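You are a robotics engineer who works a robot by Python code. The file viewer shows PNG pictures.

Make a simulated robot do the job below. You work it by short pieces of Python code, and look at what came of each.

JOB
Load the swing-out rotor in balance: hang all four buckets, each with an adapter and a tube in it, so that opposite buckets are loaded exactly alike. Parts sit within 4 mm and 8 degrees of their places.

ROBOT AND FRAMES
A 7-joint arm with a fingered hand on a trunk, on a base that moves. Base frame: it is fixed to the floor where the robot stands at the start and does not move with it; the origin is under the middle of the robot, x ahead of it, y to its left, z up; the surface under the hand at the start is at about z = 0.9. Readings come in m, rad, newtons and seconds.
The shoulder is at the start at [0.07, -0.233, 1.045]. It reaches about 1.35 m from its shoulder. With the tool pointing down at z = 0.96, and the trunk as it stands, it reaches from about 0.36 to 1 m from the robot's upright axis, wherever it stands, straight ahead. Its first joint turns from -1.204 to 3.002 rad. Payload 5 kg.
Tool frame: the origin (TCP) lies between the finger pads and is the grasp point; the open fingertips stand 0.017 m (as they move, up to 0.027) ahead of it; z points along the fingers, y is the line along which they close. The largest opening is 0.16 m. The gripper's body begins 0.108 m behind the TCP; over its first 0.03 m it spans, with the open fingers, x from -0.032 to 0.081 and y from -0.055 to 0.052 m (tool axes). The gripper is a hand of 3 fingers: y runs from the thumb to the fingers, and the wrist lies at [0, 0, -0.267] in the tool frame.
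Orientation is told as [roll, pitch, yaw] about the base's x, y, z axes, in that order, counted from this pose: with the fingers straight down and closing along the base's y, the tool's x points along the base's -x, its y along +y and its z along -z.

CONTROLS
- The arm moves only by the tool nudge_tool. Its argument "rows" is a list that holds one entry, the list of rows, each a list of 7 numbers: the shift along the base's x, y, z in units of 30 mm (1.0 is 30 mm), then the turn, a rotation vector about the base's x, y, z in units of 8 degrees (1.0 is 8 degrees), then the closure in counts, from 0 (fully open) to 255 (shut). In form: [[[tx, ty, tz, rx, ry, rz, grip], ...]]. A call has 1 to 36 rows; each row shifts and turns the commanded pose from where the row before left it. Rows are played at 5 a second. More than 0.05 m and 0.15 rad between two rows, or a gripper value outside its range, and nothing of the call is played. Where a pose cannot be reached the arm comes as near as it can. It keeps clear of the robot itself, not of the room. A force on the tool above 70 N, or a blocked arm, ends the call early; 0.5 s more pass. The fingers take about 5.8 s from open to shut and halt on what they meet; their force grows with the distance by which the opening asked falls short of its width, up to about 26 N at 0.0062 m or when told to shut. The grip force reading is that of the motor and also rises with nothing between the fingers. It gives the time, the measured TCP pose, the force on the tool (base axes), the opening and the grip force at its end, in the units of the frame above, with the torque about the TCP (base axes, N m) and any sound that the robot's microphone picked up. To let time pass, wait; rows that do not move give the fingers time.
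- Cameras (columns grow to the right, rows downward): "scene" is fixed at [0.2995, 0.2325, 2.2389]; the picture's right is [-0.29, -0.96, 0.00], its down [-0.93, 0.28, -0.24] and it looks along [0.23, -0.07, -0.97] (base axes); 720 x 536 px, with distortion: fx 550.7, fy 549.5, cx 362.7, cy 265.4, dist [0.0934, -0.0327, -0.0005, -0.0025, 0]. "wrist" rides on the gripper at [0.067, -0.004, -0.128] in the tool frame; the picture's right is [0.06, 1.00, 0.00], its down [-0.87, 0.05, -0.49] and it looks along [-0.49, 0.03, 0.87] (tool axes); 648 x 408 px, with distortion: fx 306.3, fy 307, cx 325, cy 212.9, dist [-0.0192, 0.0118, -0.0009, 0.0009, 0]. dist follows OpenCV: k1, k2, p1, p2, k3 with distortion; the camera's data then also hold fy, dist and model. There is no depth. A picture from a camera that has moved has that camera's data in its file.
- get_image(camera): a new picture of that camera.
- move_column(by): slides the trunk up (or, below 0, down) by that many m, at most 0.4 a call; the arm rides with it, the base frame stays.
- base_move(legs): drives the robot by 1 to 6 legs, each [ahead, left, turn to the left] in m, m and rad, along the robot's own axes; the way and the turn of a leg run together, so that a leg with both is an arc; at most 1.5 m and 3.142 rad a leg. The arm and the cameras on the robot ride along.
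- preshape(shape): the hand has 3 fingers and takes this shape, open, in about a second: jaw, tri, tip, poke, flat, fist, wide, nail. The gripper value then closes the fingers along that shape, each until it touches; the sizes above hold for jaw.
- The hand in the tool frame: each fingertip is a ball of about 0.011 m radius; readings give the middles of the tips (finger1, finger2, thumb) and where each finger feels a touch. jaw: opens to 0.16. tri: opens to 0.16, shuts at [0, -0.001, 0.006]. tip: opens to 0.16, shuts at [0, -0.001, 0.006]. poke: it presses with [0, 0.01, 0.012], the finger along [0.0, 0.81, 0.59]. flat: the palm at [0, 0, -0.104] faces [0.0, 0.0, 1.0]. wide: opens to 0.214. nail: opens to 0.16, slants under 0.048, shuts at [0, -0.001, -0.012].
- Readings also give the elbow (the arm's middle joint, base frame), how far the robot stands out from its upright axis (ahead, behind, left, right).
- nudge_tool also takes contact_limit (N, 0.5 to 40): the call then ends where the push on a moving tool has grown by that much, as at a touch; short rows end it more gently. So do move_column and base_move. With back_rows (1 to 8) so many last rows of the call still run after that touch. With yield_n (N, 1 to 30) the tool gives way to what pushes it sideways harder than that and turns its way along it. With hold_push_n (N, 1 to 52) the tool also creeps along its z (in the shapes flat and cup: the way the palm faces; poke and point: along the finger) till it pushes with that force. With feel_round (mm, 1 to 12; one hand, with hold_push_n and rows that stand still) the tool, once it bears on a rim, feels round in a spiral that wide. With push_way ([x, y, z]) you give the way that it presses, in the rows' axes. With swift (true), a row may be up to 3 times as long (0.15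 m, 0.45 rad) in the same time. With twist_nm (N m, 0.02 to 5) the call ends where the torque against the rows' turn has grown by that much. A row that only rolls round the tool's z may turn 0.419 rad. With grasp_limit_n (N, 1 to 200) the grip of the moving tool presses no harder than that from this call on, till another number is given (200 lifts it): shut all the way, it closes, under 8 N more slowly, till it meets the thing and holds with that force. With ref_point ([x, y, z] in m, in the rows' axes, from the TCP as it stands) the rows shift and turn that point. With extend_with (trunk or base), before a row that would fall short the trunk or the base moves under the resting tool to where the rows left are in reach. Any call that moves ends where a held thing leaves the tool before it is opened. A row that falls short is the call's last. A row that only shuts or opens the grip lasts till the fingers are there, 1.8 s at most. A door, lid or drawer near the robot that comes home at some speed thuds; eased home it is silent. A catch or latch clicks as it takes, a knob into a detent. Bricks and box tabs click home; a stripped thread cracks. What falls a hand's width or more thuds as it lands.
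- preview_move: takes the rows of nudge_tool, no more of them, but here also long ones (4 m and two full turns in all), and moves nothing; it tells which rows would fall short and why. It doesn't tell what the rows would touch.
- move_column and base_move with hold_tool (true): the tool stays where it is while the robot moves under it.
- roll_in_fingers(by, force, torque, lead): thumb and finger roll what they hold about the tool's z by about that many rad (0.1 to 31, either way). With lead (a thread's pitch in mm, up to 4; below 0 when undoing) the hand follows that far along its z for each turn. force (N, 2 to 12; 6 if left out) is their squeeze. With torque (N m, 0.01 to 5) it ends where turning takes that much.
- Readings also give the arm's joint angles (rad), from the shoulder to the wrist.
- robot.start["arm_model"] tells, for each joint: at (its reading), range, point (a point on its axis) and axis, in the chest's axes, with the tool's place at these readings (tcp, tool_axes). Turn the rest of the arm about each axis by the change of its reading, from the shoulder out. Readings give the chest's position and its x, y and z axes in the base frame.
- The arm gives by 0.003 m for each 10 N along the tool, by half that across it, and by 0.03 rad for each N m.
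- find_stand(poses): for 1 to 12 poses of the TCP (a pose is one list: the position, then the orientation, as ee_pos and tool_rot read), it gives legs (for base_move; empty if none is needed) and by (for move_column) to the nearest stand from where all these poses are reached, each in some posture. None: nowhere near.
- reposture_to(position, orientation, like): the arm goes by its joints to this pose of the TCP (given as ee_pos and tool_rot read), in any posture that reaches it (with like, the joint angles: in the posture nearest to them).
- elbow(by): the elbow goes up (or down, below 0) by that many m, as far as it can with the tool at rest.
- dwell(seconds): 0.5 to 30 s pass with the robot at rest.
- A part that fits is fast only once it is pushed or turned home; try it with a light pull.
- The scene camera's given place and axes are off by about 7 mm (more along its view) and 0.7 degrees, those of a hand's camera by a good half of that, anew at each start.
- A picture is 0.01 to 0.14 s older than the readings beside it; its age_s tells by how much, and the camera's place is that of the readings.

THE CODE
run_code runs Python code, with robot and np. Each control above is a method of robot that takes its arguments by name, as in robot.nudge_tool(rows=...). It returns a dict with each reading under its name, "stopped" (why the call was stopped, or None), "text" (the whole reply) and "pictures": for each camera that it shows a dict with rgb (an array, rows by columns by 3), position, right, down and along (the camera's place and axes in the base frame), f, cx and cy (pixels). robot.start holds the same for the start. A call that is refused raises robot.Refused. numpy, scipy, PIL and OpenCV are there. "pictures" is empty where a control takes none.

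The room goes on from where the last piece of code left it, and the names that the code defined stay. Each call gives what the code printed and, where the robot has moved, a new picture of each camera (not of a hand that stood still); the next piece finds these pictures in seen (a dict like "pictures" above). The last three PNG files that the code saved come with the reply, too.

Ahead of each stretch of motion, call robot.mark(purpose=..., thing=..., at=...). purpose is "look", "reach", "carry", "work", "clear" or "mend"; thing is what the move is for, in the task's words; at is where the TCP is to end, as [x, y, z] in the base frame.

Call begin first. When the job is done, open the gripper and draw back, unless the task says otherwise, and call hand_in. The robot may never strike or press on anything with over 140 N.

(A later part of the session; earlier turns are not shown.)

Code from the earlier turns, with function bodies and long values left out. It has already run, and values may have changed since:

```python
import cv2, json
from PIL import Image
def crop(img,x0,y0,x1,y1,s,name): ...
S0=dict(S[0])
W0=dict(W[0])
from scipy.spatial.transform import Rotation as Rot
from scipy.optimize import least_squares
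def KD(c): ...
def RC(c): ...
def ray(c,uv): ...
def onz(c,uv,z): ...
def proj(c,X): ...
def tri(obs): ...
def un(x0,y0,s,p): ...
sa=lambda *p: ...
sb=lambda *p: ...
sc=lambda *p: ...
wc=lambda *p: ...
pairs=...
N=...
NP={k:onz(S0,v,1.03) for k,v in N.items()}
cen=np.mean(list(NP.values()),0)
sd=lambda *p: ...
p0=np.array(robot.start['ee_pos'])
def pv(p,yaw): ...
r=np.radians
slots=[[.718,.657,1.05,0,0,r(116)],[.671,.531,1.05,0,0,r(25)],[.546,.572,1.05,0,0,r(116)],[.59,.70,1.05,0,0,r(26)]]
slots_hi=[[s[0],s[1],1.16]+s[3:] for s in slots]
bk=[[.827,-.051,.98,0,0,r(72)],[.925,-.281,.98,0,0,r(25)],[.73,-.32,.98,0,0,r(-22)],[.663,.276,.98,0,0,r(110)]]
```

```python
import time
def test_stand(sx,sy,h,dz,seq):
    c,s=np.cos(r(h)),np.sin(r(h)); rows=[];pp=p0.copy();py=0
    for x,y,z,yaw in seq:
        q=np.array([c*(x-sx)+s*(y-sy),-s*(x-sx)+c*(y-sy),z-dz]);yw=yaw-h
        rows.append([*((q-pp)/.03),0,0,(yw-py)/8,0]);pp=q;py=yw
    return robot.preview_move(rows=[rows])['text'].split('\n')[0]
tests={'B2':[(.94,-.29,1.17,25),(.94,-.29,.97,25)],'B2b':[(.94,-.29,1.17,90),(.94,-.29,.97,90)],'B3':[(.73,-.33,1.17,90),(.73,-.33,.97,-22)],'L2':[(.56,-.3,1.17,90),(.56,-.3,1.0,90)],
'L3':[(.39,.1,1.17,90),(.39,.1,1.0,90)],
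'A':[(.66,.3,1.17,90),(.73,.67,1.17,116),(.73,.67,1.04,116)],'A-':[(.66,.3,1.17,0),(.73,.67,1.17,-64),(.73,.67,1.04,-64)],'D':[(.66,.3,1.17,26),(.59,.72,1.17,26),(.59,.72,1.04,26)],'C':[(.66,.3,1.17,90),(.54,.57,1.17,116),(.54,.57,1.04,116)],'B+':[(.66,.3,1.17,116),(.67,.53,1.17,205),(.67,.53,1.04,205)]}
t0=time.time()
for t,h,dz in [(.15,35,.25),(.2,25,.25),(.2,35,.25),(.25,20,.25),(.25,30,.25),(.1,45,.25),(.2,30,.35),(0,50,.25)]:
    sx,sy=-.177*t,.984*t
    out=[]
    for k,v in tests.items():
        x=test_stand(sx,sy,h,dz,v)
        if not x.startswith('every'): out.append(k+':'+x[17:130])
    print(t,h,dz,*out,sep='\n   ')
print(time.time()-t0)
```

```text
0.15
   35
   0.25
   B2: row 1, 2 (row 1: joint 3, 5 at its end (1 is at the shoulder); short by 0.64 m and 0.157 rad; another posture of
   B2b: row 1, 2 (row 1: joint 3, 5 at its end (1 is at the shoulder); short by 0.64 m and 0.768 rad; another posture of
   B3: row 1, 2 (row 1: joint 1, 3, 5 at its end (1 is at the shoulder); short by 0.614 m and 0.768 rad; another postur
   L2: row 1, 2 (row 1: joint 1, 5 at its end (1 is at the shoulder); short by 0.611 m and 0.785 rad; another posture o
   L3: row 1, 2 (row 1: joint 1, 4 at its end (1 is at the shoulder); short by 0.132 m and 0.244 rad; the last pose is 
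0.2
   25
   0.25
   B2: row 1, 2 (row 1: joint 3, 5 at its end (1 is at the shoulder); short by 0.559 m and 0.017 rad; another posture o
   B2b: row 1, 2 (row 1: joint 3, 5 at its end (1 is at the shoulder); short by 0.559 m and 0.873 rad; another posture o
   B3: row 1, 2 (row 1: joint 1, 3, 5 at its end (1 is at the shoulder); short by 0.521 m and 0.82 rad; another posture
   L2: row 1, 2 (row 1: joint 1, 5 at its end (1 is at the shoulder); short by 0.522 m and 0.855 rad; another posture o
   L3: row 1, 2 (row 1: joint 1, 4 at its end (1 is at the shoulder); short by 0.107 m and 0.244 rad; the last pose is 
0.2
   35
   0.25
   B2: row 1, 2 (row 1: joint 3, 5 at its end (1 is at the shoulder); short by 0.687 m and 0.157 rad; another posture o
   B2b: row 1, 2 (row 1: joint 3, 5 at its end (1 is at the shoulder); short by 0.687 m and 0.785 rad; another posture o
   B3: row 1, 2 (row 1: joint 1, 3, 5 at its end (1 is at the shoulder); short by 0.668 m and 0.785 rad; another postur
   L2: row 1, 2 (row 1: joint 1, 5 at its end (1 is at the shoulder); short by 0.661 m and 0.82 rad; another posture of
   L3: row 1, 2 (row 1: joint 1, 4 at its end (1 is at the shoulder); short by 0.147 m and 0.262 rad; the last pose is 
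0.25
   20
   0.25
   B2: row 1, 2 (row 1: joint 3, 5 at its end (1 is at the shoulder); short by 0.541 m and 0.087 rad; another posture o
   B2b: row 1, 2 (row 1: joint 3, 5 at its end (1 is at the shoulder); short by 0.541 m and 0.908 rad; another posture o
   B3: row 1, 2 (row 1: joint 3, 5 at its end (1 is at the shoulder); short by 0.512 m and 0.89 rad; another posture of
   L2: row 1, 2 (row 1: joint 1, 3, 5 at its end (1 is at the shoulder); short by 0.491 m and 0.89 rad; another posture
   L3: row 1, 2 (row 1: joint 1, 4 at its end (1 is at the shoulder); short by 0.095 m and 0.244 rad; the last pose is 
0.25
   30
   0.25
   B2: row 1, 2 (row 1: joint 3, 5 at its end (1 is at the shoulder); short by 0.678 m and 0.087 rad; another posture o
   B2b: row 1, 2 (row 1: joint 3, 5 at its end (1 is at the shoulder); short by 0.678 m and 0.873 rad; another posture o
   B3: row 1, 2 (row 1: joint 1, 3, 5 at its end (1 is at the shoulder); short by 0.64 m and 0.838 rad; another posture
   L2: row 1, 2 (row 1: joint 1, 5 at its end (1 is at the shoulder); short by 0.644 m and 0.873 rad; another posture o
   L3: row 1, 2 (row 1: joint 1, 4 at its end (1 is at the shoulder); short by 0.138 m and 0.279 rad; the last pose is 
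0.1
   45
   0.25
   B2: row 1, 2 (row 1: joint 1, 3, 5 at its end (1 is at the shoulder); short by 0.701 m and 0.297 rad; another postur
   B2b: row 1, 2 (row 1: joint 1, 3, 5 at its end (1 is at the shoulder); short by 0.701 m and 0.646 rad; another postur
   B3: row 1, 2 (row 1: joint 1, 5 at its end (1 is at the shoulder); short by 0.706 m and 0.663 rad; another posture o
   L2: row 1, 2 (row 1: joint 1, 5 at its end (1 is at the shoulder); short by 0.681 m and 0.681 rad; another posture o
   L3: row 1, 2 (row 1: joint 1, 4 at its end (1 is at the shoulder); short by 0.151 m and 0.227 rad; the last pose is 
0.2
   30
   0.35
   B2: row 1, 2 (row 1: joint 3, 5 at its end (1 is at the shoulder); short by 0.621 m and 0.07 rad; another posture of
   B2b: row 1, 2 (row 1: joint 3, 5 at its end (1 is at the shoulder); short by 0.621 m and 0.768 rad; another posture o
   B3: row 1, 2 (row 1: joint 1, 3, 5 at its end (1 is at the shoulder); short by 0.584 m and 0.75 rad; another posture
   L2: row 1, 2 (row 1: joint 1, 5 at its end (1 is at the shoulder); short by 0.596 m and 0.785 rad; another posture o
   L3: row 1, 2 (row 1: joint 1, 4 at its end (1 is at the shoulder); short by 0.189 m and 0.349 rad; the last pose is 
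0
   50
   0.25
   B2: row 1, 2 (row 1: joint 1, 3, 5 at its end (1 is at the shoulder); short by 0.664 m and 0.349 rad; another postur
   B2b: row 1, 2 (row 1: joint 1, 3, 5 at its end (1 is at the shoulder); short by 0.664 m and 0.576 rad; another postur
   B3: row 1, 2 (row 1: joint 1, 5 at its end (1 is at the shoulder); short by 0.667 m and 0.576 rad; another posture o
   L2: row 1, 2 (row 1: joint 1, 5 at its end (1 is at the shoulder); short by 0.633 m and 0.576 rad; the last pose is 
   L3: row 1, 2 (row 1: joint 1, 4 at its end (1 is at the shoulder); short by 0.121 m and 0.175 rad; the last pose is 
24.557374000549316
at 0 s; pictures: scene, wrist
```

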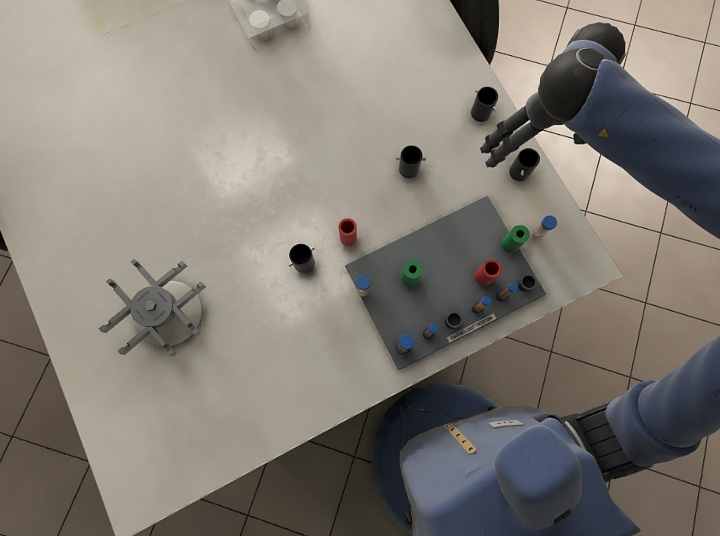

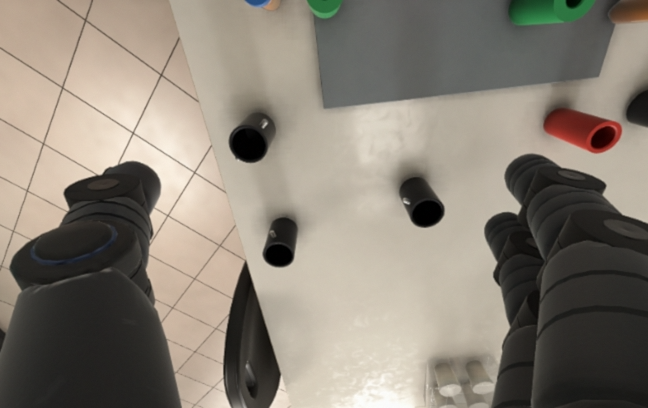

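```python
AM=robot.start['arm_model']
q_at=np.array(AM['at']);QR=np.array(AM['range']);PT=np.array(AM['point']);AX=np.array(AM['axis']);AX/=np.linalg.norm(AX,axis=1)[:,None]
def rod(a,t):
    K=np.array([[0,-a[2],a[1]],[a[2],0,-a[0]],[-a[1],a[0],0]]);return np.eye(3)+np.sin(t)*K+(1-np.cos(t))*K@K
TA=np.array(AM['tool_axes']).T
def fk(q):
    R=np.eye(3);t=np.zeros(3);ps=[];ax=[]
    for i in range(7):
        ps.append(R@PT[i]+t);ax.append(R@AX[i])
        Ri=rod(AX[i],q[i]-q_at[i]);t=t+R@(PT[i]-Ri@PT[i]);R=R@Ri
    return R@AM['tcp']+t,R@TA,np.array(ps),np.array(ax)
R0=np.diag([-1.,1,-1])
def Ryaw(y): return rod([0,0,1],r(y))@R0
def ik(p,Rt,q,it=60,free7=True):
    q=q.copy();mid=QR.mean(1);hw=(QR[:,1]-QR[:,0])/2
    for k in range(it):
        x,R,ps,ax=fk(q)
        E=Rt@R.T
        e=np.r_[p-x,.5*np.array([E[2,1]-E[1,2],E[0,2]-E[2,0],E[1,0]-E[0,1]])]
        J=np.r_[np.cross(ax,x-ps).T,ax.T]
        Ji=J.T@np.linalg.inv(J@J.T+1e-4*np.eye(6))
        m=hw-np.abs(q-mid);m[6]=9
        w=np.exp(-(m-m.min())/.05);g=-np.sign(q-mid)*w/w.sum()
        dq=Ji@e+(np.eye(7)-Ji@J)@g*(.15 if k<it-4 else 0)
        n=np.abs(dq).max();q+=dq*min(1,.3/n) if n>0 else 0
    m=hw-np.abs(q-mid)
    return q,(m[:6].min() if np.linalg.norm(e)<2e-3 else -9)
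for zc in (0.05,-0.1,-0.25,-0.4):
    print('z rel chest',zc)
    ys=np.arange(.6,-1.01,-.1);print('     ',' '.join('%5.1f'%y for y in ys))
    for x in np.arange(1.1,.25,-.1):
        print('%5.1f'%x,' '.join('%5.2f'%m if m>-1 else '    .' for m in [ik(np.array([x,y,zc]),Ryaw(30),q_at,40)[1] for y in ys]))
```

```text
z rel chest 0.05
        0.6   0.5   0.4   0.3   0.2   0.1   0.0  -0.1  -0.2  -0.3  -0.4  -0.5  -0.6  -0.7  -0.8  -0.9  -1.0
  1.1     .     .     .     .     .     .     .     . -0.55 -0.58     .     .     .     .     .     .     .
  1.0     .     .     .     . -0.37 -0.33 -0.31 -0.31 -0.35 -0.42 -0.54 -0.66 -0.77     .     .     .     .
  0.9     .     .     . -0.17 -0.06  0.09  0.14  0.13  0.09  0.04 -0.02 -0.11 -0.51 -0.78 -0.91     .     .
  0.8     . -0.30 -0.14  0.02  0.21  0.30  0.27  0.23  0.18  0.11  0.04 -0.03 -0.10 -0.20 -0.79 -1.00     .
  0.7     . -0.23 -0.05  0.16  0.33  0.41  0.36  0.30  0.22  0.14  0.05 -0.03 -0.11 -0.18 -0.24 -0.89     .
  0.6 -0.36 -0.15  0.06  0.25  0.40  0.38  0.34  0.29  0.22  0.14  0.03 -0.08 -0.17 -0.24 -0.28 -0.32     .
  0.5 -0.29 -0.08  0.12  0.31  0.39  0.37  0.33  0.26  0.17  0.06 -0.06 -0.16 -0.27 -0.35 -0.39 -0.40 -0.40
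  0.4 -0.24 -0.03  0.15  0.33  0.39  0.36  0.24  0.15  0.12 -0.02 -0.20 -0.36 -0.49 -0.56 -0.55 -0.54 -0.48
  0.3 -0.20 -0.01  0.16  0.33  0.39  0.23  0.10  0.01 -0.04 -0.10 -0.36 -0.58 -0.83 -0.86 -0.88 -0.83 -0.62
z rel chest -0.1
        0.6   0.5   0.4   0.3   0.2   0.1   0.0  -0.1  -0.2  -0.3  -0.4  -0.5  -0.6  -0.7  -0.8  -0.9  -1.0
  1.1     .     .     .     .     .     . -0.48 -0.45 -0.46 -0.50 -0.58 -0.64     .     .     .     .     .
  1.0     .     .     .     . -0.26 -0.09  0.10  0.14  0.13  0.10  0.04 -0.16 -0.50 -0.69     .     .     .
  0.9     .     . -0.22 -0.05  0.15  0.29  0.28  0.26  0.23  0.19  0.14  0.09  0.03 -0.07 -0.64 -0.72     .
  0.8     . -0.31 -0.11  0.11  0.29  0.38  0.36  0.32  0.27  0.21  0.15  0.09  0.04 -0.01 -0.07 -0.63 -0.69
  0.7 -0.43 -0.22  0.01  0.22  0.37  0.45  0.41  0.36  0.30  0.22  0.14  0.06 -0.00 -0.06 -0.09 -0.12 -0.75
  0.6 -0.37 -0.13  0.09  0.27  0.42  0.51  0.44  0.37  0.32  0.22  0.11 -0.00 -0.09 -0.16 -0.19 -0.19 -0.19
  0.5 -0.30 -0.08  0.11  0.29  0.44  0.36  0.24  0.16  0.13  0.14  0.05 -0.10 -0.24 -0.35 -0.39 -0.36 -0.29
  0.4 -0.27 -0.07  0.10  0.27  0.36  0.19  0.06 -0.03 -0.08 -0.07 -0.06 -0.31 -0.66 -0.92     . -0.97 -0.55
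  0.3 -0.26 -0.08  0.08  0.24  0.24  0.06 -0.09 -0.20 -0.26 -0.26 -0.23 -0.69 -0.93     .     .     .     .
z rel chest -0.25
        0.6   0.5   0.4   0.3   0.2   0.1   0.0  -0.1  -0.2  -0.3  -0.4  -0.5  -0.6  -0.7  -0.8  -0.9  -1.0
  1.1     .     .     .     .     .     . -0.39 -0.30 -0.27 -0.31 -0.41 -0.53     .     .     .     .     .
  1.0     .     .     . -0.42 -0.12  0.19  0.26  0.27  0.25  0.23  0.20  0.15 -0.04 -0.46     .     .     .
  0.9     .     . -0.22 -0.01  0.22  0.35  0.35  0.33  0.30  0.27  0.24  0.20  0.16  0.12 -0.19 -0.59     .
  0.8     . -0.32 -0.08  0.16  0.32  0.41  0.39  0.36  0.33  0.28  0.24  0.19  0.15  0.12  0.09  0.02 -0.60
  0.7 -0.46 -0.21  0.04  0.23  0.38  0.46  0.43  0.39  0.34  0.28  0.21  0.15  0.10  0.06  0.04  0.03 -0.04
  0.6 -0.39 -0.13  0.08  0.25  0.40  0.50  0.39  0.32  0.29  0.26  0.18  0.08  0.00 -0.06 -0.08 -0.07 -0.03
  0.5 -0.34 -0.11  0.08  0.24  0.39  0.30  0.18  0.10  0.06  0.07  0.12 -0.03 -0.20 -0.75 -0.86 -0.72 -0.19
  0.4 -0.33 -0.14  0.04  0.20  0.30  0.13 -0.01 -0.11 -0.16 -0.15 -0.08 -0.31 -0.45     .     .     .     .
  0.3 -0.35 -0.19 -0.03  0.11  0.18 -0.01 -0.17 -0.29 -0.37 -0.36 -0.30 -0.47 -0.47 -0.43     .     .     .
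z rel chest -0.4
        0.6   0.5   0.4   0.3   0.2   0.1   0.0  -0.1  -0.2  -0.3  -0.4  -0.5  -0.6  -0.7  -0.8  -0.9  -1.0
  1.1     .     .     .     .     .     . -0.40 -0.26 -0.20 -0.22 -0.32 -0.48     .     .     .     .     .
  1.0     .     .     . -0.57 -0.11  0.21  0.32  0.33  0.32  0.31  0.29  0.26  0.19 -0.31     .     .     .
  0.9     .     . -0.25 -0.01  0.23  0.38  0.38  0.37  0.36  0.34  0.32  0.30  0.28  0.25  0.10 -0.45     .
  0.8     . -0.35 -0.09  0.16  0.32  0.42  0.41  0.39  0.37  0.34  0.32  0.29  0.27  0.25  0.24  0.20 -0.39
  0.7 -0.50 -0.23  0.03  0.22  0.36  0.45  0.43  0.40  0.37  0.33  0.30  0.26  0.23  0.21  0.20  0.20  0.18
  0.6 -0.43 -0.15  0.07  0.23  0.37  0.47  0.43  0.35  0.32  0.31  0.26  0.21  0.16  0.13  0.11  0.13  0.16
  0.5 -0.38 -0.14  0.05  0.21  0.34  0.34  0.22  0.14  0.10  0.11  0.17  0.12  0.02 -0.06 -0.94 -0.88 -0.54
  0.4 -0.39 -0.18 -0.00  0.15  0.28  0.17  0.04 -0.06 -0.10 -0.09 -0.03 -0.04 -0.09 -0.06 -0.08     .     .
  0.3 -0.44 -0.26 -0.10  0.05  0.17  0.04 -0.11 -0.23 -0.29 -0.28 -0.21 -0.08  0.04  0.11  0.08     .     .
at 0 s; pictures: none, as the robot has not moved
```

```python
ptsH={'B2':(.935,-.285,.97),'B2h':(.935,-.285,1.12),'B3':(.73,-.325,.97),'B3h':(.73,-.3,1.14),'B1':(.83,-.05,.97),'B4':(.663,.276,.97),'B4h':(.663,.276,1.17),'A':(.72,.66,1.17),'Al':(.72,.66,1.04),'D':(.59,.71,1.17),'Dl':(.59,.71,1.04),'C':(.54,.57,1.17),'Cl':(.54,.57,1.04)}
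ptsL={'L2':(.56,-.3,1.17),'L2l':(.56,-.3,1.0),'R2':(.5,-.14,1.15),'s3':(.44,-.16,1.17),'s3l':(.44,-.16,1.0),'s1':(.405,.04,1.17),'s1l':(.405,.04,1.0),'L3':(.39,.1,1.17),'L3l':(.39,.1,1.0),'L1':(.55,.157,1.17)}
def marg(sx,sy,h,dz,pts):
    c,s=np.cos(r(h)),np.sin(r(h));o={}
    for k,(x,y,z) in pts.items():
        q=np.array([c*(x-sx)+s*(y-sy),-s*(x-sx)+c*(y-sy),z-dz-1.0445])
        o[k]=round(ik(q,Ryaw(30),q_at,28)[1],2)
    return o
t0=time.time()
for t,h in [(.25,15),(.3,10),(.35,10),(.4,0),(.4,5),(.45,0),(.2,25),(.5,-5)]:
    for dz in (.3,.45):
        o=marg(-.177*t,.984*t,h,dz,ptsH);o2=marg(-.177*t,.984*t,h,dz,ptsL)
        print(t,h,dz,[(k,float(o[k])) for k in sorted(o,key=o.get)[:4]],[(k,float(o2[k])) for k in sorted(o2,key=o2.get)[:3]])
for dz in (0,.1,.2,.3,.4):
    o=marg(0,0,0,dz,{**ptsL,**{k:v for k,v in ptsH.items() if k[0]=='B'}});print(dz,[(k,float(o[k])) for k in sorted(o,key=o.get)[:8]])
print(time.time()-t0)
```

```text
0.25 15 0.3 [('B3h', -0.1), ('B2h', 0.08), ('B3', 0.08), ('B2', 0.22)] [('L2', -0.92), ('s3', -0.56), ('L2l', -0.28)]
0.25 15 0.45 [('B3h', 0.06), ('B2h', 0.22), ('Dl', 0.22), ('D', 0.23)] [('L2', -0.33), ('s3', -0.31), ('L3', -0.19)]
0.3 10 0.3 [('B3h', -0.01), ('B2h', 0.08), ('B3', 0.15), ('B2', 0.22)] [('s3', -0.43), ('L2', -0.37), ('s3l', -0.23)]
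0.3 10 0.45 [('B3h', 0.13), ('Dl', 0.21), ('B2h', 0.22), ('D', 0.22)] [('s3', -0.27), ('L2', -0.24), ('L3', -0.14)]
0.35 10 0.3 [('B3h', -0.03), ('B2h', 0.04), ('B3', 0.15), ('B2', 0.2)] [('L2l', -0.91), ('s3', -0.59), ('L2', -0.42)]
0.35 10 0.45 [('B3h', 0.13), ('B2h', 0.2), ('Dl', 0.29), ('D', 0.3)] [('L2', -0.9), ('L2l', -0.33), ('s3', -0.32)]
0.4 0 0.3 [('B2h', -0.47), ('B2', -0.29), ('B3h', 0.08), ('Dl', 0.2)] [('s3', -0.14), ('L2', -0.07), ('R2', -0.01)]
0.4 0 0.45 [('B2', -0.33), ('B2h', -0.29), ('Dl', 0.19), ('D', 0.2)] [('s3', -0.02), ('L3', -0.01), ('s1', 0.05)]
0.4 5 0.3 [('B2h', -0.41), ('B2', -0.16), ('B3h', 0.03), ('B3', 0.19)] [('s3', -0.37), ('L2', -0.2), ('s3l', -0.2)]
0.4 5 0.45 [('B2', -0.17), ('B2h', -0.16), ('B3h', 0.18), ('Dl', 0.28)] [('s3', -0.24), ('L2', -0.05), ('L3', -0.05)]
0.45 0 0.3 [('B2h', -0.6), ('B2', -0.49), ('B3h', 0.07), ('B3', 0.22)] [('s3', -0.19), ('L2', -0.08), ('R2', -0.05)]
0.45 0 0.45 [('B2', -9.0), ('B2h', -0.49), ('B3h', 0.21), ('Dl', 0.27)] [('s3', -0.07), ('L3', 0.03), ('L2', 0.07)]
0.2 25 0.3 [('B3', -1.08), ('B3h', -0.87), ('B2h', -0.01), ('B2', 0.16)] [('L2', -1.29), ('s3', -0.77), ('R2', -0.61)]
0.2 25 0.45 [('B3h', -1.02), ('B3', 0.13), ('B2h', 0.16), ('D', 0.33)] [('L2', -0.41), ('s3', -0.38), ('R2', -0.29)]
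0.5 -5 0.3 [('B2', -9.0), ('B2h', -9.0), ('B3h', 0.07), ('B3', 0.22)] [('s3', -0.08), ('L2', 0.0), ('R2', 0.02)]
0.5 -5 0.45 [('B2', -9.0), ('B2h', -9.0), ('B3h', 0.21), ('Dl', 0.26)] [('s3', 0.05), ('L3', 0.12), ('L2', 0.14)]
0 [('B2h', -0.07), ('L2', 0.03), ('s3l', 0.07), ('s3', 0.09), ('B3h', 0.09), ('R2', 0.16), ('B2', 0.16), ('s1l', 0.17)]
0.1 [('s3l', -0.02), ('s1l', 0.09), ('B2h', 0.11), ('L2', 0.14), ('L3l', 0.15), ('s3', 0.16), ('B3h', 0.17), ('L2l', 0.23)]
0.2 [('s3l', -0.06), ('s3', 0.04), ('s1l', 0.05), ('L3l', 0.12), ('s1', 0.14), ('R2', 0.15), ('L2', 0.2), ('L3', 0.2)]
0.3 [('s3', -0.04), ('s3l', -0.04), ('s1', 0.07), ('s1l', 0.07), ('R2', 0.09), ('L3l', 0.13), ('L3', 0.14), ('L2', 0.22)]
0.4 [('s3', -0.06), ('s3l', 0.03), ('s1', 0.05), ('R2', 0.08), ('L3', 0.12), ('s1l', 0.13), ('L3l', 0.19), ('L2', 0.2)]
2.1170623302459717
at 0 s; pictures: none, as the robot has not moved
```

```python
last=robot.start
LOG=[]   # wrist views
def Rm(rot): return Rot.from_euler('xyz',rot).as_matrix()@R0
def cnt(w): return float(np.clip(255*(1-w/.16),0,255))
G=0.0
def path_rows(wps,R1=None,g=None,v=.04,w=.12,blend=.04,start=None,rot_span=(0,1),nmin=2,acc=.012):
    p=np.array(last['ee_pos']) if start is None else np.array(start[0]); Ra=Rm(last['tool_rot']) if start is None else start[1]
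    pts=[p]+[np.array(x,float) for x in wps]
    dense=[pts[0]]
    for i in range(1,len(pts)-1):
        a,b,c=pts[i-1],pts[i],pts[i+1];la,lc=np.linalg.norm(a-b),np.linalg.norm(c-b)
        bl=blend[i-1] if np.ndim(blend) else blend
        A=b+(a-b)/la*min(bl,la*(.5 if i>1 else 1));C=b+(c-b)/lc*min(bl,lc*(.5 if i<len(pts)-2 else 1))
        dense+=[(1-t)**2*A+2*t*(1-t)*b+t*t*C for t in np.linspace(0,1,12)]
    dense=np.array(dense+[pts[-1]]);s=np.r_[0,np.cumsum(np.linalg.norm(np.diff(dense,axis=0),axis=1))];L=s[-1]
    rv=np.zeros(3) if R1 is None else Rot.from_matrix(R1@Ra.T).as_rotvec()
    for n in range(nmin,73):
        k=np.arange(n);prof=np.minimum(np.minimum(k+.7,n-k-.3)*acc,v)
        u=np.r_[0,np.cumsum(prof)]/prof.sum()
        ur=np.clip((u-rot_span[0])/(rot_span[1]-rot_span[0]),0,1)
        if prof.sum()>=L and np.diff(ur).max()*np.linalg.norm(rv)<=w: break
    X=np.array([np.interp(u*L,s,dense[:,j]) for j in range(3)]).T
    gg=G if g is None else g
    return [[*map(float,d/.03),*map(float,rv*du/r(8)),float(gg(u[i+1]) if callable(gg) else gg)] for i,(d,du) in enumerate(zip(np.diff(X,axis=0),np.diff(ur)))]
def show(o):
    print('t',o['time_s'],'pos',o['ee_pos'],'rot',np.round(np.degrees(o['tool_rot']),2),'F',o['wrist_force'],'T',o['wrist_torque'],'w',o['grip_width'],'gf',o['gripper_force'],'stop',o['stopped'])
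def play(rows,**kw):
    global last,G
    for i in range(0,len(rows),36):
        o=robot.nudge_tool(rows=[rows[i:i+36]],**kw);last=o;G=rows[min(i+36,len(rows))-1][6]
        if o['stopped']:break
    show(o);return o
def go(wps,yaw=None,g=None,kw={},R=None,**k):
    rows=path_rows(wps,R if yaw is None else Ryaw(yaw),g,**k)
    t=robot.preview_move(rows=[rows[:36]])['text']
    if not t.startswith('every'): print(t);raise RuntimeError('short')
    return play(rows,**kw)
def snap(n=3):
    o=[robot.get_image(camera='wrist') for i in range(n)]
    c=dict(o[-1]['pictures']['wrist']);c['rgb']=np.mean([x['pictures']['wrist']['rgb'] for x in o],0)
    c['ee']=np.array(last['ee_pos']);c['rot']=np.array(last['tool_rot']);c['tips']=np.array(last['fingertips']);LOG.append(c);print('view',len(LOG)-1);return c
W0['ee']=p0;W0['rot']=np.array(robot.start['tool_rot']);W0['tips']=np.array(robot.start['fingertips']);LOG.append(W0)
robot.mark(purpose='reach',thing='green adapter',at=[.563,-.233,.995])
o=go([[.60,-.228,1.19]],yaw=50,g=cnt(.115));snap()
print(o['text'])
crop(LOG[-1]['rgb'],0,0,648,408,2,'a.png')
```

```text
t 3.4 pos [0.5976, -0.2251, 1.1915] rot [-0.11 -0.06 49.73] F [-0.2, 0.8, 0.3] T [-0.04, 0.05, -0.01] w 0.1119 gf 0.1 stop None
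view 1
time_s: 3.4
ee_pos: [0.5976, -0.2251, 1.1915]
tool_rot: [-0.002, -0.001, 0.868]
wrist_force: [-0.2, 0.8, 0.3]
wrist_torque: [-0.04, 0.05, -0.01]
grip_width: 0.1119
gripper_force: 0.1
shape: jaw
fingertips: [[0.0149, 0.0677, 0.0059], [-0.0147, 0.0678, 0.0057], [0.0006, -0.0698, 0.0053]]
joint angles: [2.918, 0.478, -2.416, 1.887, -1.281, 1.038, 0.173]
elbow: [0.2086, -0.4683, 1.5399]
joints allow a turn about the tool's z of: [2.793, -3.142]
trunk travel left (down, up): [-0.435, 0.505]
robot x, y, heading: [-0.0022, 0.003, -0.0]
stands out: [0.679, 0.28, 0.28, 0.57]
chest position: [0.0038, -0.0038, 1.0448]
chest axes: [[1.0, 0.0, -0.0027], [0.0, 1.0, 0.0034], [0.0027, -0.0034, 1.0]]
at 3 s; pictures: scene, wrist, a.png
```

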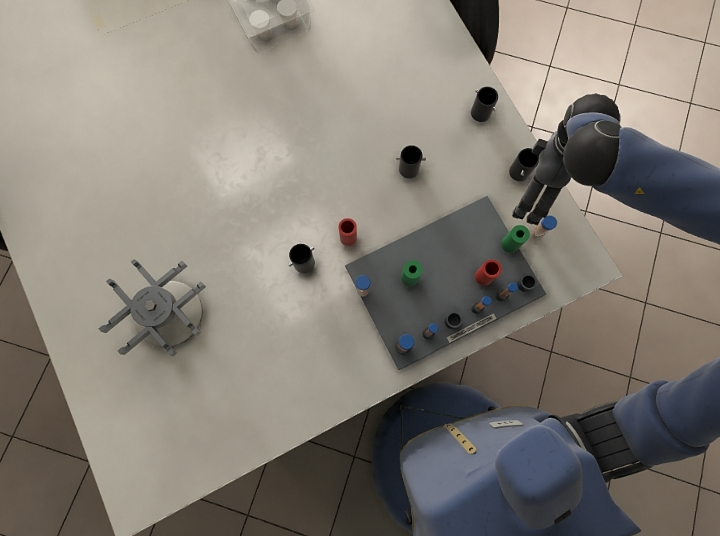

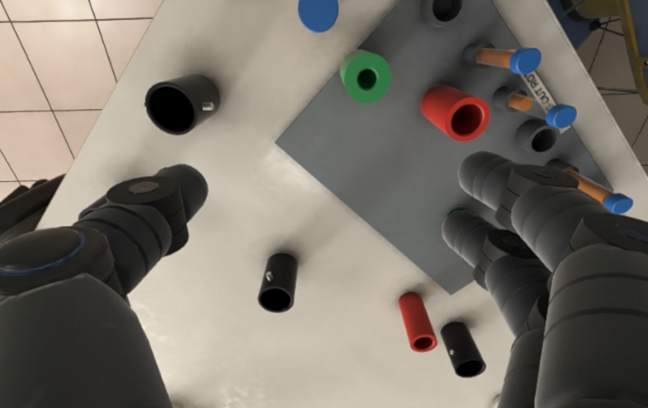

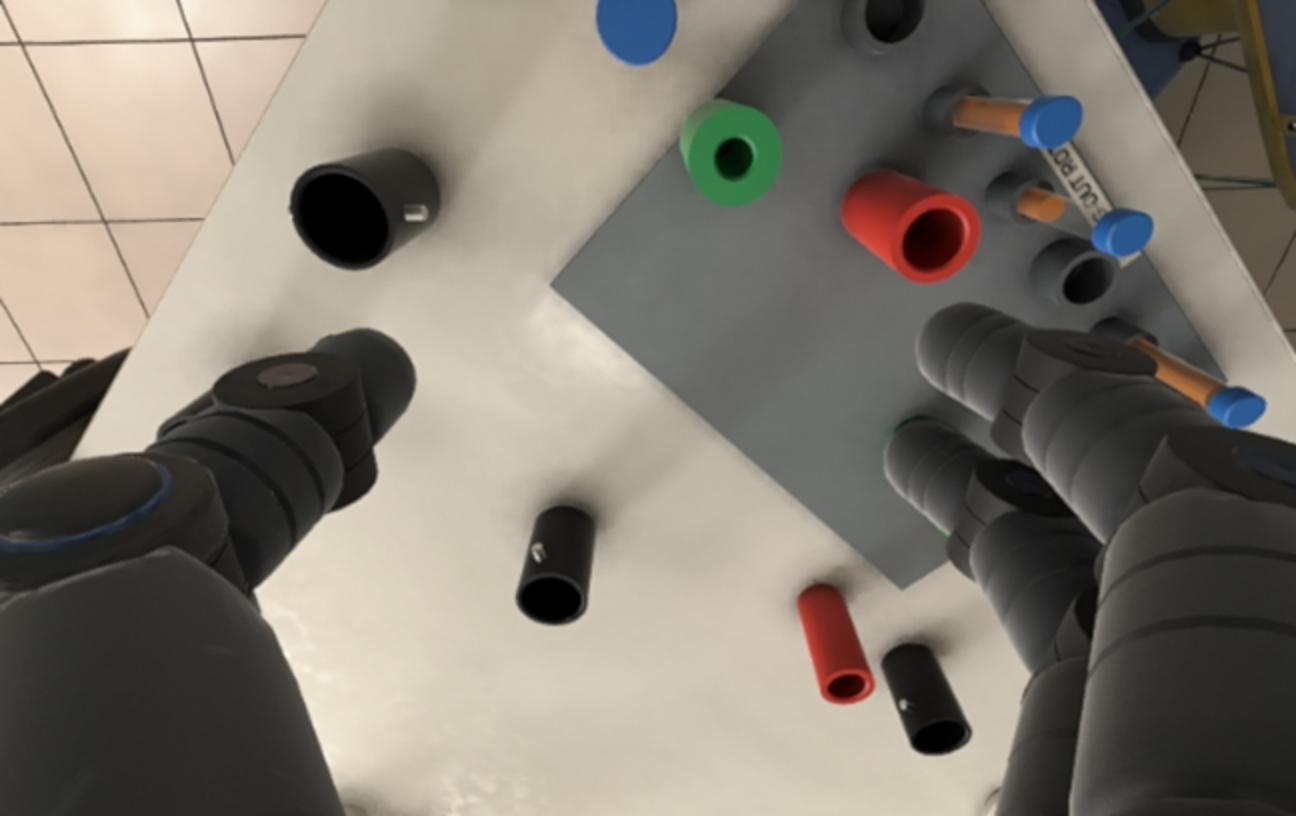

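```python
W1=LOG[1];w2=lambda *p:un(0,0,2,p)
print('matFR',*tri([(W0,wc(371,325)),(W1,w2(551,286))]))
print('matFL',*tri([(W0,wc(1197,230)),(W1,w2(903,589))]))
print('B3',*tri([(W0,wc(146,430)),(W1,w2(343,216))]))
print('B1',*tri([(W0,wc(682,639)),(W1,w2(552,599))]))
print('R1',*tri([(W0,wc(1211,410)),(W1,w2(847,685))]))
for k,a,b in [('G2',sa(951,269),w2(733,158)),('R2',sa(810,442),w2(934,238)),('s3',sa(915,536),w2(1057,121)),('s2',sa(784,602),w2(1128,233)),('s1',sa(517,739),w2(1243,409))]:
    print(k,*tri([(S0,a),(W1,b)]),onz(W1,b,.995))
crop(W1['rgb'],440,20,648,230,5,'a.png')
```

```text
matFR [ 0.6823 -0.2224  0.9147] [array([-0.1,  0.1]), array([0.2, 0. ])]
matFL [0.6138 0.1959 0.8942] [array([-0.2,  0.2]), array([ 0.2, -0. ])]
B3 [ 0.7223 -0.3249  0.9871] [array([-0.9,  0.5]), array([1.4, 0.5])]
B1 [ 0.819  -0.0501  0.9817] [array([-0.3,  0.3]), array([0.5, 0. ])]
R1 [0.6828 0.1612 0.9892] [array([-0.7,  0.6]), array([ 0.7, -0. ])]
G2 [ 0.5512 -0.2283  1.0118] [array([2.2, 2.2]), array([-4. ,  7.2])] [ 0.5442 -0.2287  0.995 ]
R2 [ 0.4918 -0.1386  1.0124] [array([2.5, 2.3]), array([-4.8,  7.1])] [ 0.481  -0.1345  0.995 ]
s3 [ 0.4354 -0.1624  1.0353] [array([2.9, 1.8]), array([-5.5,  9.2])] [ 0.4114 -0.1506  0.995 ]
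s2 [ 0.4238 -0.0969  1.0331] [array([2.7, 2. ]), array([-5.8,  7.5])] [ 0.3991 -0.0769  0.995 ]
s1 [0.3997 0.0357 1.0305] [array([2.4, 2.4]), array([-5.9,  5.5])] [0.3731 0.0705 0.995 ]
at 3 s; pictures: a.png
```

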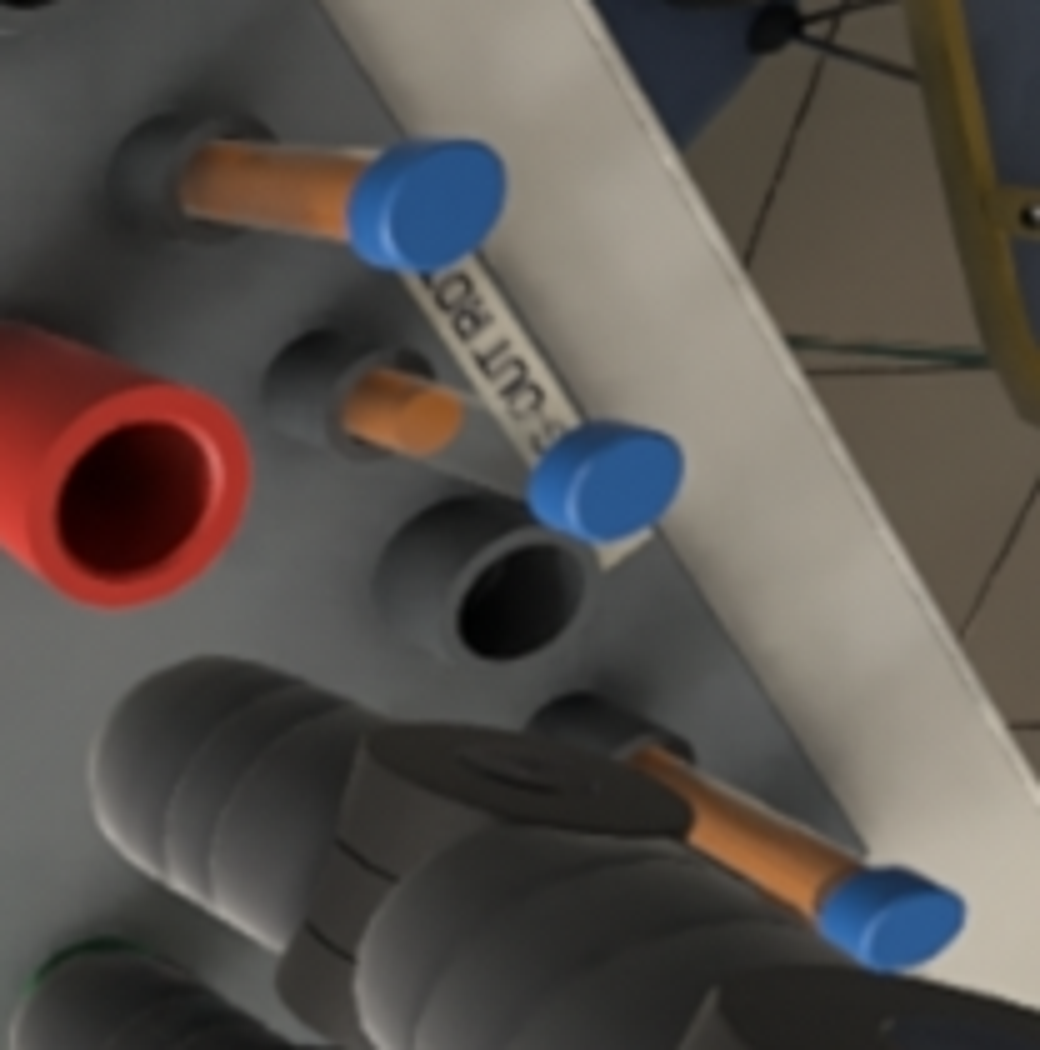

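```python
robot.mark(purpose='reach',thing='green adapter',at=[.547,-.230,.998])
o=go([[.549,-.231,1.085]],yaw=90,g=cnt(.075));snap()
print(o['text'])
crop(LOG[-1]['rgb'],0,0,648,408,2,'a.png')
```

```text
t 5.7 pos [0.548, -0.2323, 1.086] rot [ 0.29 -0.17 90.3 ] F [-0.7, 1.0, -0.2] T [-0.01, -0.02, -0.02] w 0.0747 gf 0.0 stop None
view 2
time_s: 5.7
ee_pos: [0.548, -0.2323, 1.086]
tool_rot: [0.005, -0.003, 1.576]
wrist_force: [-0.7, 1.0, -0.2]
wrist_torque: [-0.01, -0.02, -0.02]
grip_width: 0.0747
gripper_force: 0.0
shape: jaw
fingertips: [[0.0156, 0.0475, 0.0062], [-0.0148, 0.0471, 0.0061], [0.0, -0.05, 0.0048]]
joint angles: [2.793, 0.674, -2.238, 2.138, -1.29, 0.855, -0.311]
elbow: [0.2464, -0.5583, 1.4662]
joints allow a turn about the tool's z of: [3.316, -2.618]
trunk travel left (down, up): [-0.435, 0.505]
robot x, y, heading: [-0.0022, 0.003, -0.0]
stands out: [0.64, 0.28, 0.28, 0.663]
chest position: [0.0029, -0.0034, 1.0465]
chest axes: [[1.0, 0.0, -0.0029], [0.0, 1.0, 0.0039], [0.0029, -0.0039, 1.0]]
at 6 s; pictures: scene, wrist, a.png
```

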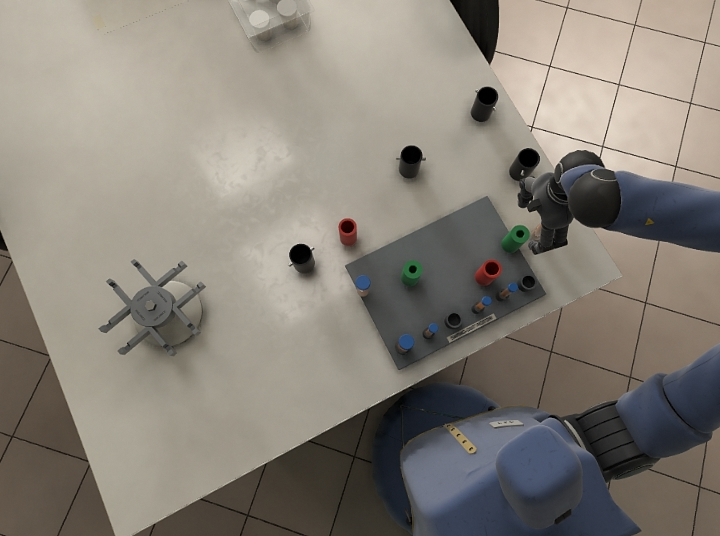

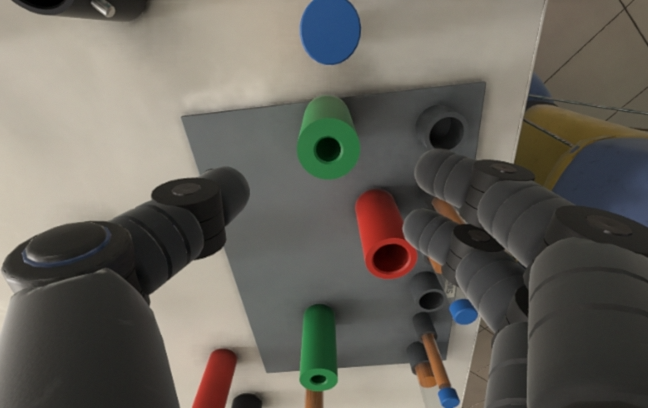

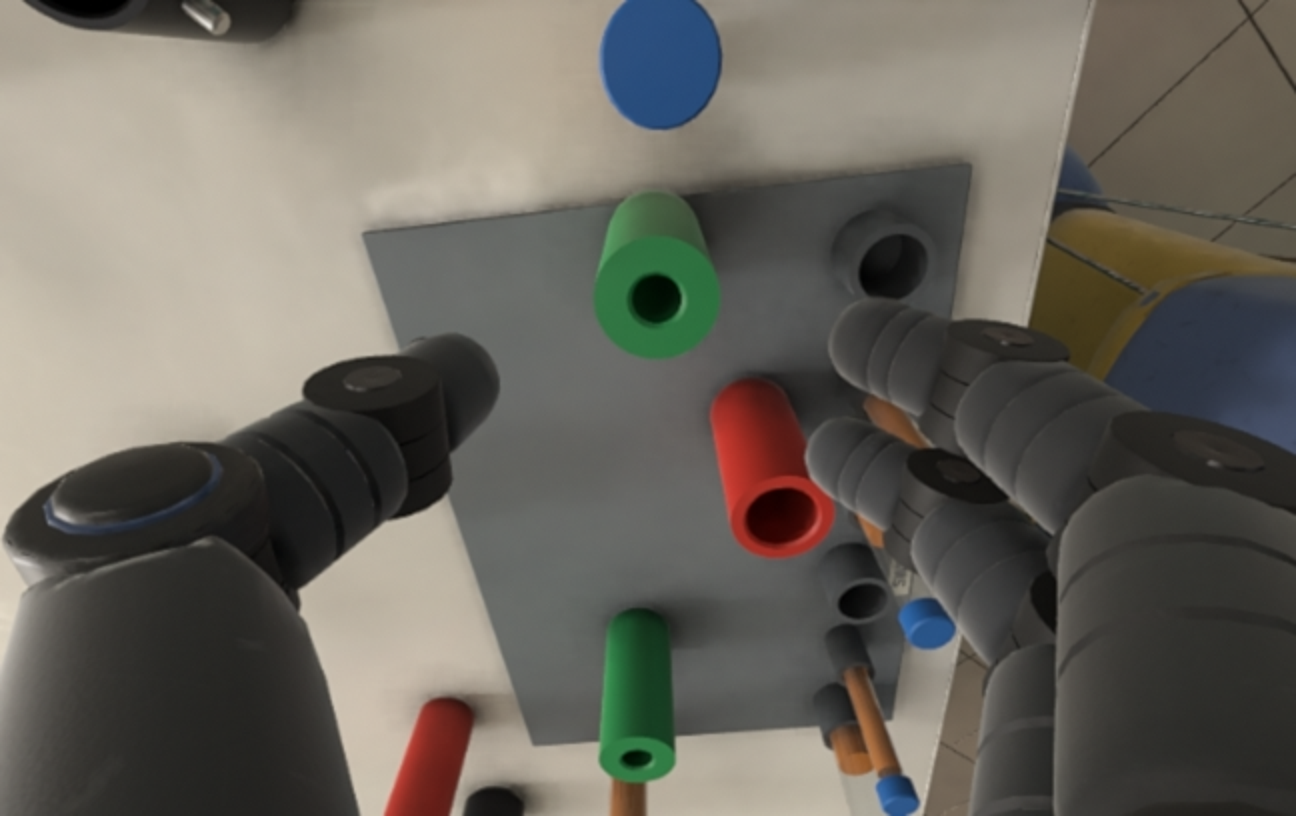

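```python
from scipy.ndimage import map_coordinates, gaussian_filter
W2=LOG[2]
VIEW=lambda i: SC[i] if isinstance(i,str) else LOG[i]
SC={'s':S0}
PO=[('matFR',0,wc(371,325)),('matFR',1,w2(551,286)),('matFR',2,w2(363,234)),('matFR','s',sa(787,79)),
('matFL',0,wc(1197,230)),('matFL',1,w2(903,589)),('matFL',2,w2(533,746)),('matFL','s',sa(76,430)),
('matNR',2,w2(971,164)),('matNR','s',sa(1080,568)),('matNL',2,w2(893,718)),('matNL','s',sa(345,947)),
('B3',0,wc(146,430)),('B3',1,w2(343,216)),('B3','s',sc(895,526)),('B1',0,wc(682,639)),('B1',1,w2(552,599)),('B1','s',sc(188,507)),('B2',0,wc(236,764)),('B2','s',sc(646,154)),
('B4',1,w2(940,737)),('B4','s',sd(302,490)),
('R1',0,wc(1211,410)),('R1',1,w2(847,685)),('R1','s',sa(88,234)),
('G2','s',sa(951,269)),('G2',1,w2(733,158)),('G2',2,w2(657,299)),('R2','s',sa(810,442)),('R2',1,w2(934,238)),('R2',2,w2(782,517)),
('G1','s',sa(413,446)),('G1',2,w2(636,758)),('G1',0,wc(1123,2)),('L2','s',sa(1098,211)),('L2',1,w2(636,19)),('L2',2,w2(661,63)),
('s3','s',sa(915,536)),('s3',1,w2(1057,121)),('s2','s',sa(784,602)),('s2',1,w2(1128,233)),('s1','s',sa(517,739)),('s1',1,w2(1243,409)),('s1',2,w2(901,804))]
def corr(c,x):
    R=RC(c);d=dict(c);d['position']=np.array(c['position'])+R@x[:3];R=R@Rot.from_rotvec(x[3:6]).as_matrix()
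    d['right'],d['down'],d['along']=R.T;return d
def ba_points():
    names=sorted({p[0] for p in PO});views=sorted({p[1] for p in PO if not isinstance(p[1],str)})
    X0=np.concatenate([tri([(VIEW(v),uv) for n,v,uv in PO if n==k])[0] for k in names])
    def cams(x):
        C={v:corr(corr(VIEW(v),x[:6]),x[12+6*i:18+6*i]) for i,v in enumerate(views)};C['s']=corr(S0,x[6:12]);return C
    n0=12+6*len(views)
    def f(x):
        C=cams(x);X=x[n0:].reshape(-1,3)
        res=[(proj(C[v],X[names.index(n)])-uv)/.4 for n,v,uv in PO]
        zs=np.array([X[names.index(k),2] for k in names if k.startswith('mat')])
        zb=np.array([X[names.index(k),2] for k in ('B1','B2','B3','B4')]);za=np.array([X[names.index(k),2] for k in ('G1','G2','R2')])
        return np.concatenate(res+[x[:3]/.003,x[3:6]/.005,x[6:9]/.007,x[9:12]/.01,(x[12:n0].reshape(-1,6)/([.0004]*3+[.001]*3)).ravel(),(zs-zs.mean())/.0003,(zb-zb.mean())/.0003,(za-za.mean())/.0003])
    s=least_squares(f,np.r_[np.zeros(n0),X0],loss='soft_l1',x_scale=.001)
    sd_=np.sqrt(np.diag(np.linalg.inv(s.jac.T@s.jac)))
    print('wrist',s.x[:6],sd_[:6]);print('scene',s.x[6:12]);print(s.x[12:n0].reshape(-1,6))
    print('rms',np.sqrt(np.mean(s.fun[:2*len(PO)]**2))*.4)
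    X={k:s.x[n0+3*i:n0+3*i+3] for i,k in enumerate(names)}
    for i,k in enumerate(names):print(k,X[k],sd_[n0+3*i:n0+3*i+3])
    return s.x[:6],s.x[6:12],X
CW,CS,X=ba_points()
for c in LOG:
    Rt=Rm(c['rot']);print(Rt.T@(c['position']-c['ee']),Rt.T@c['along'],Rt.T@c['right'])
```

```text
wrist [-0.0022  0.0025  0.0008 -0.0054  0.0002  0.0006] [0.001  0.0018 0.0028 0.0022 0.0029 0.0039]
scene [ 0.0047 -0.0002  0.0022 -0.0047  0.0024  0.0023]
[[ 0.0001 -0.0001  0.0001  0.0001  0.0003 -0.0007]
 [-0.0004  0.0001 -0.0003 -0.0003 -0.0012  0.0008]
 [ 0.0001  0.      0.0002  0.0001  0.0006 -0.0001]]
rms 0.29268557885379975
B1 [ 0.8173 -0.0557  0.9943] [0.0017 0.0019 0.0043]
B2 [ 0.9114 -0.2853  0.9944] [0.0018 0.0017 0.0043]
B3 [ 0.7247 -0.3238  0.9944] [0.001  0.0009 0.0043]
B4 [0.6558 0.27   0.9944] [0.0026 0.0034 0.0043]
G1 [0.5426 0.0335 1.0122] [0.0017 0.0019 0.0039]
G2 [ 0.5492 -0.2296  1.0123] [0.0009 0.001  0.0039]
L2 [ 0.5531 -0.2986  1.0238] [0.0009 0.0008 0.0047]
R1 [0.6836 0.1461 1.005 ] [0.0021 0.0027 0.0043]
R2 [ 0.49   -0.1397  1.0123] [0.0013 0.0014 0.0039]
matFL [0.6175 0.1753 0.9179] [0.0022 0.0028 0.0044]
matFR [ 0.6869 -0.2217  0.9179] [0.0009 0.001  0.0044]
matNL [0.3384 0.1242 0.9178] [0.0027 0.0029 0.0044]
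matNR [ 0.4084 -0.2706  0.9179] [0.0017 0.0012 0.0044]
s1 [0.3985 0.0343 1.0325] [0.002  0.0023 0.0038]
s2 [ 0.4217 -0.0978  1.0328] [0.0016 0.0017 0.0039]
s3 [ 0.4327 -0.1634  1.033 ] [0.0015 0.0015 0.004 ]
[ 0.0679 -0.0054 -0.1282] [-0.4903  0.0292  0.8711] [0.0611 0.9981 0.001 ]
[ 0.0676 -0.0035 -0.1279] [-0.4907  0.0323  0.8707] [ 0.0643  0.9979 -0.0009]
[ 0.0658 -0.0058 -0.1287] [-0.4905  0.0304  0.8709] [ 0.0612  0.9981 -0.0003]
at 6 s; pictures: none, as the robot has not moved
```

```python
CT=np.array([.067,-.0044,-.1282])
a_=np.array([-.4905,.0306,.8709]);r_=np.array([.0622,.998,0]);RCT=np.array([r_,np.cross(a_,r_),a_]).T;u_,_,v_=np.linalg.svd(RCT);RCT=u_@v_
def tcp(c):
    Rt=RC(c)@RCT.T;return np.array(c['position'])-Rt@CT,Rt
def rpy(Rt): return np.degrees(Rot.from_matrix(Rt@R0).as_euler('xyz'))
def here():
    c=snap();p,R=tcp(c);print('cam tcp',p,rpy(R));return c
o=go([[.5492,-.2296,1.011]],yaw=90,g=cnt(.062),start=tcp(LOG[-1]),v=.025);c=here()
print(o['fingertips'])
def circ(c,ctr,rad,n=90,R=np.eye(3)):
    a=np.linspace(0,2*np.pi,n,endpoint=False);return proj(c,np.array(ctr)+rad*np.c_[np.cos(a),np.sin(a),0*a]@R.T)
def overlay(c,polys,box,s,name,gam=1):
    x0,y0,x1,y1=box;im=255*(np.clip(c['rgb'],0,255)/255)**gam
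    im=np.array(Image.fromarray(im.astype(np.uint8)).crop(box).resize(((x1-x0)*s,(y1-y0)*s),Image.BICUBIC))
    for pl in polys:
        for u,v in np.reshape(pl,(-1,2)):
            if abs(u)<5e3 and abs(v)<5e3: cv2.circle(im,(int(round((u+.5-x0)*s-.5)),int(round((v+.5-y0)*s-.5))),1,(255,255,0),-1)
    Image.fromarray(im).save(name)
def ball(c,ctr,rad):
    d=ctr-c['position'];d/=np.linalg.norm(d);e=np.cross(d,[1,0,0]);e/=np.linalg.norm(e)
    return circ(c,ctr,rad,40,np.array([e,np.cross(d,e),d]).T)
cc=corr(c,CW);p,R=tcp(c)
overlay(cc,[ball(cc,p+R@t,.011) for t in c['tips']]+[circ(cc,X['G2'],.0215),circ(cc,X['R2'],.0215),circ(cc,X['L2'],.0165)],(170,0,500,380),4,'a.png')
```

```text
t 7.2 pos [0.5481, -0.23, 1.01] rot [-0.11  0.   89.73] F [0.4, 0.3, -0.2] T [-0.02, -0.01, 0.0] w 0.0614 gf 0.0 stop None
view 3
cam tcp [ 0.5474 -0.2316  1.0105] [-0.0558 -0.0107 89.8054]
[[0.0152, 0.0408, 0.006], [-0.0144, 0.0405, 0.0068], [0.0007, -0.0434, 0.0045]]
at 7 s; pictures: scene, wrist, a.png
```

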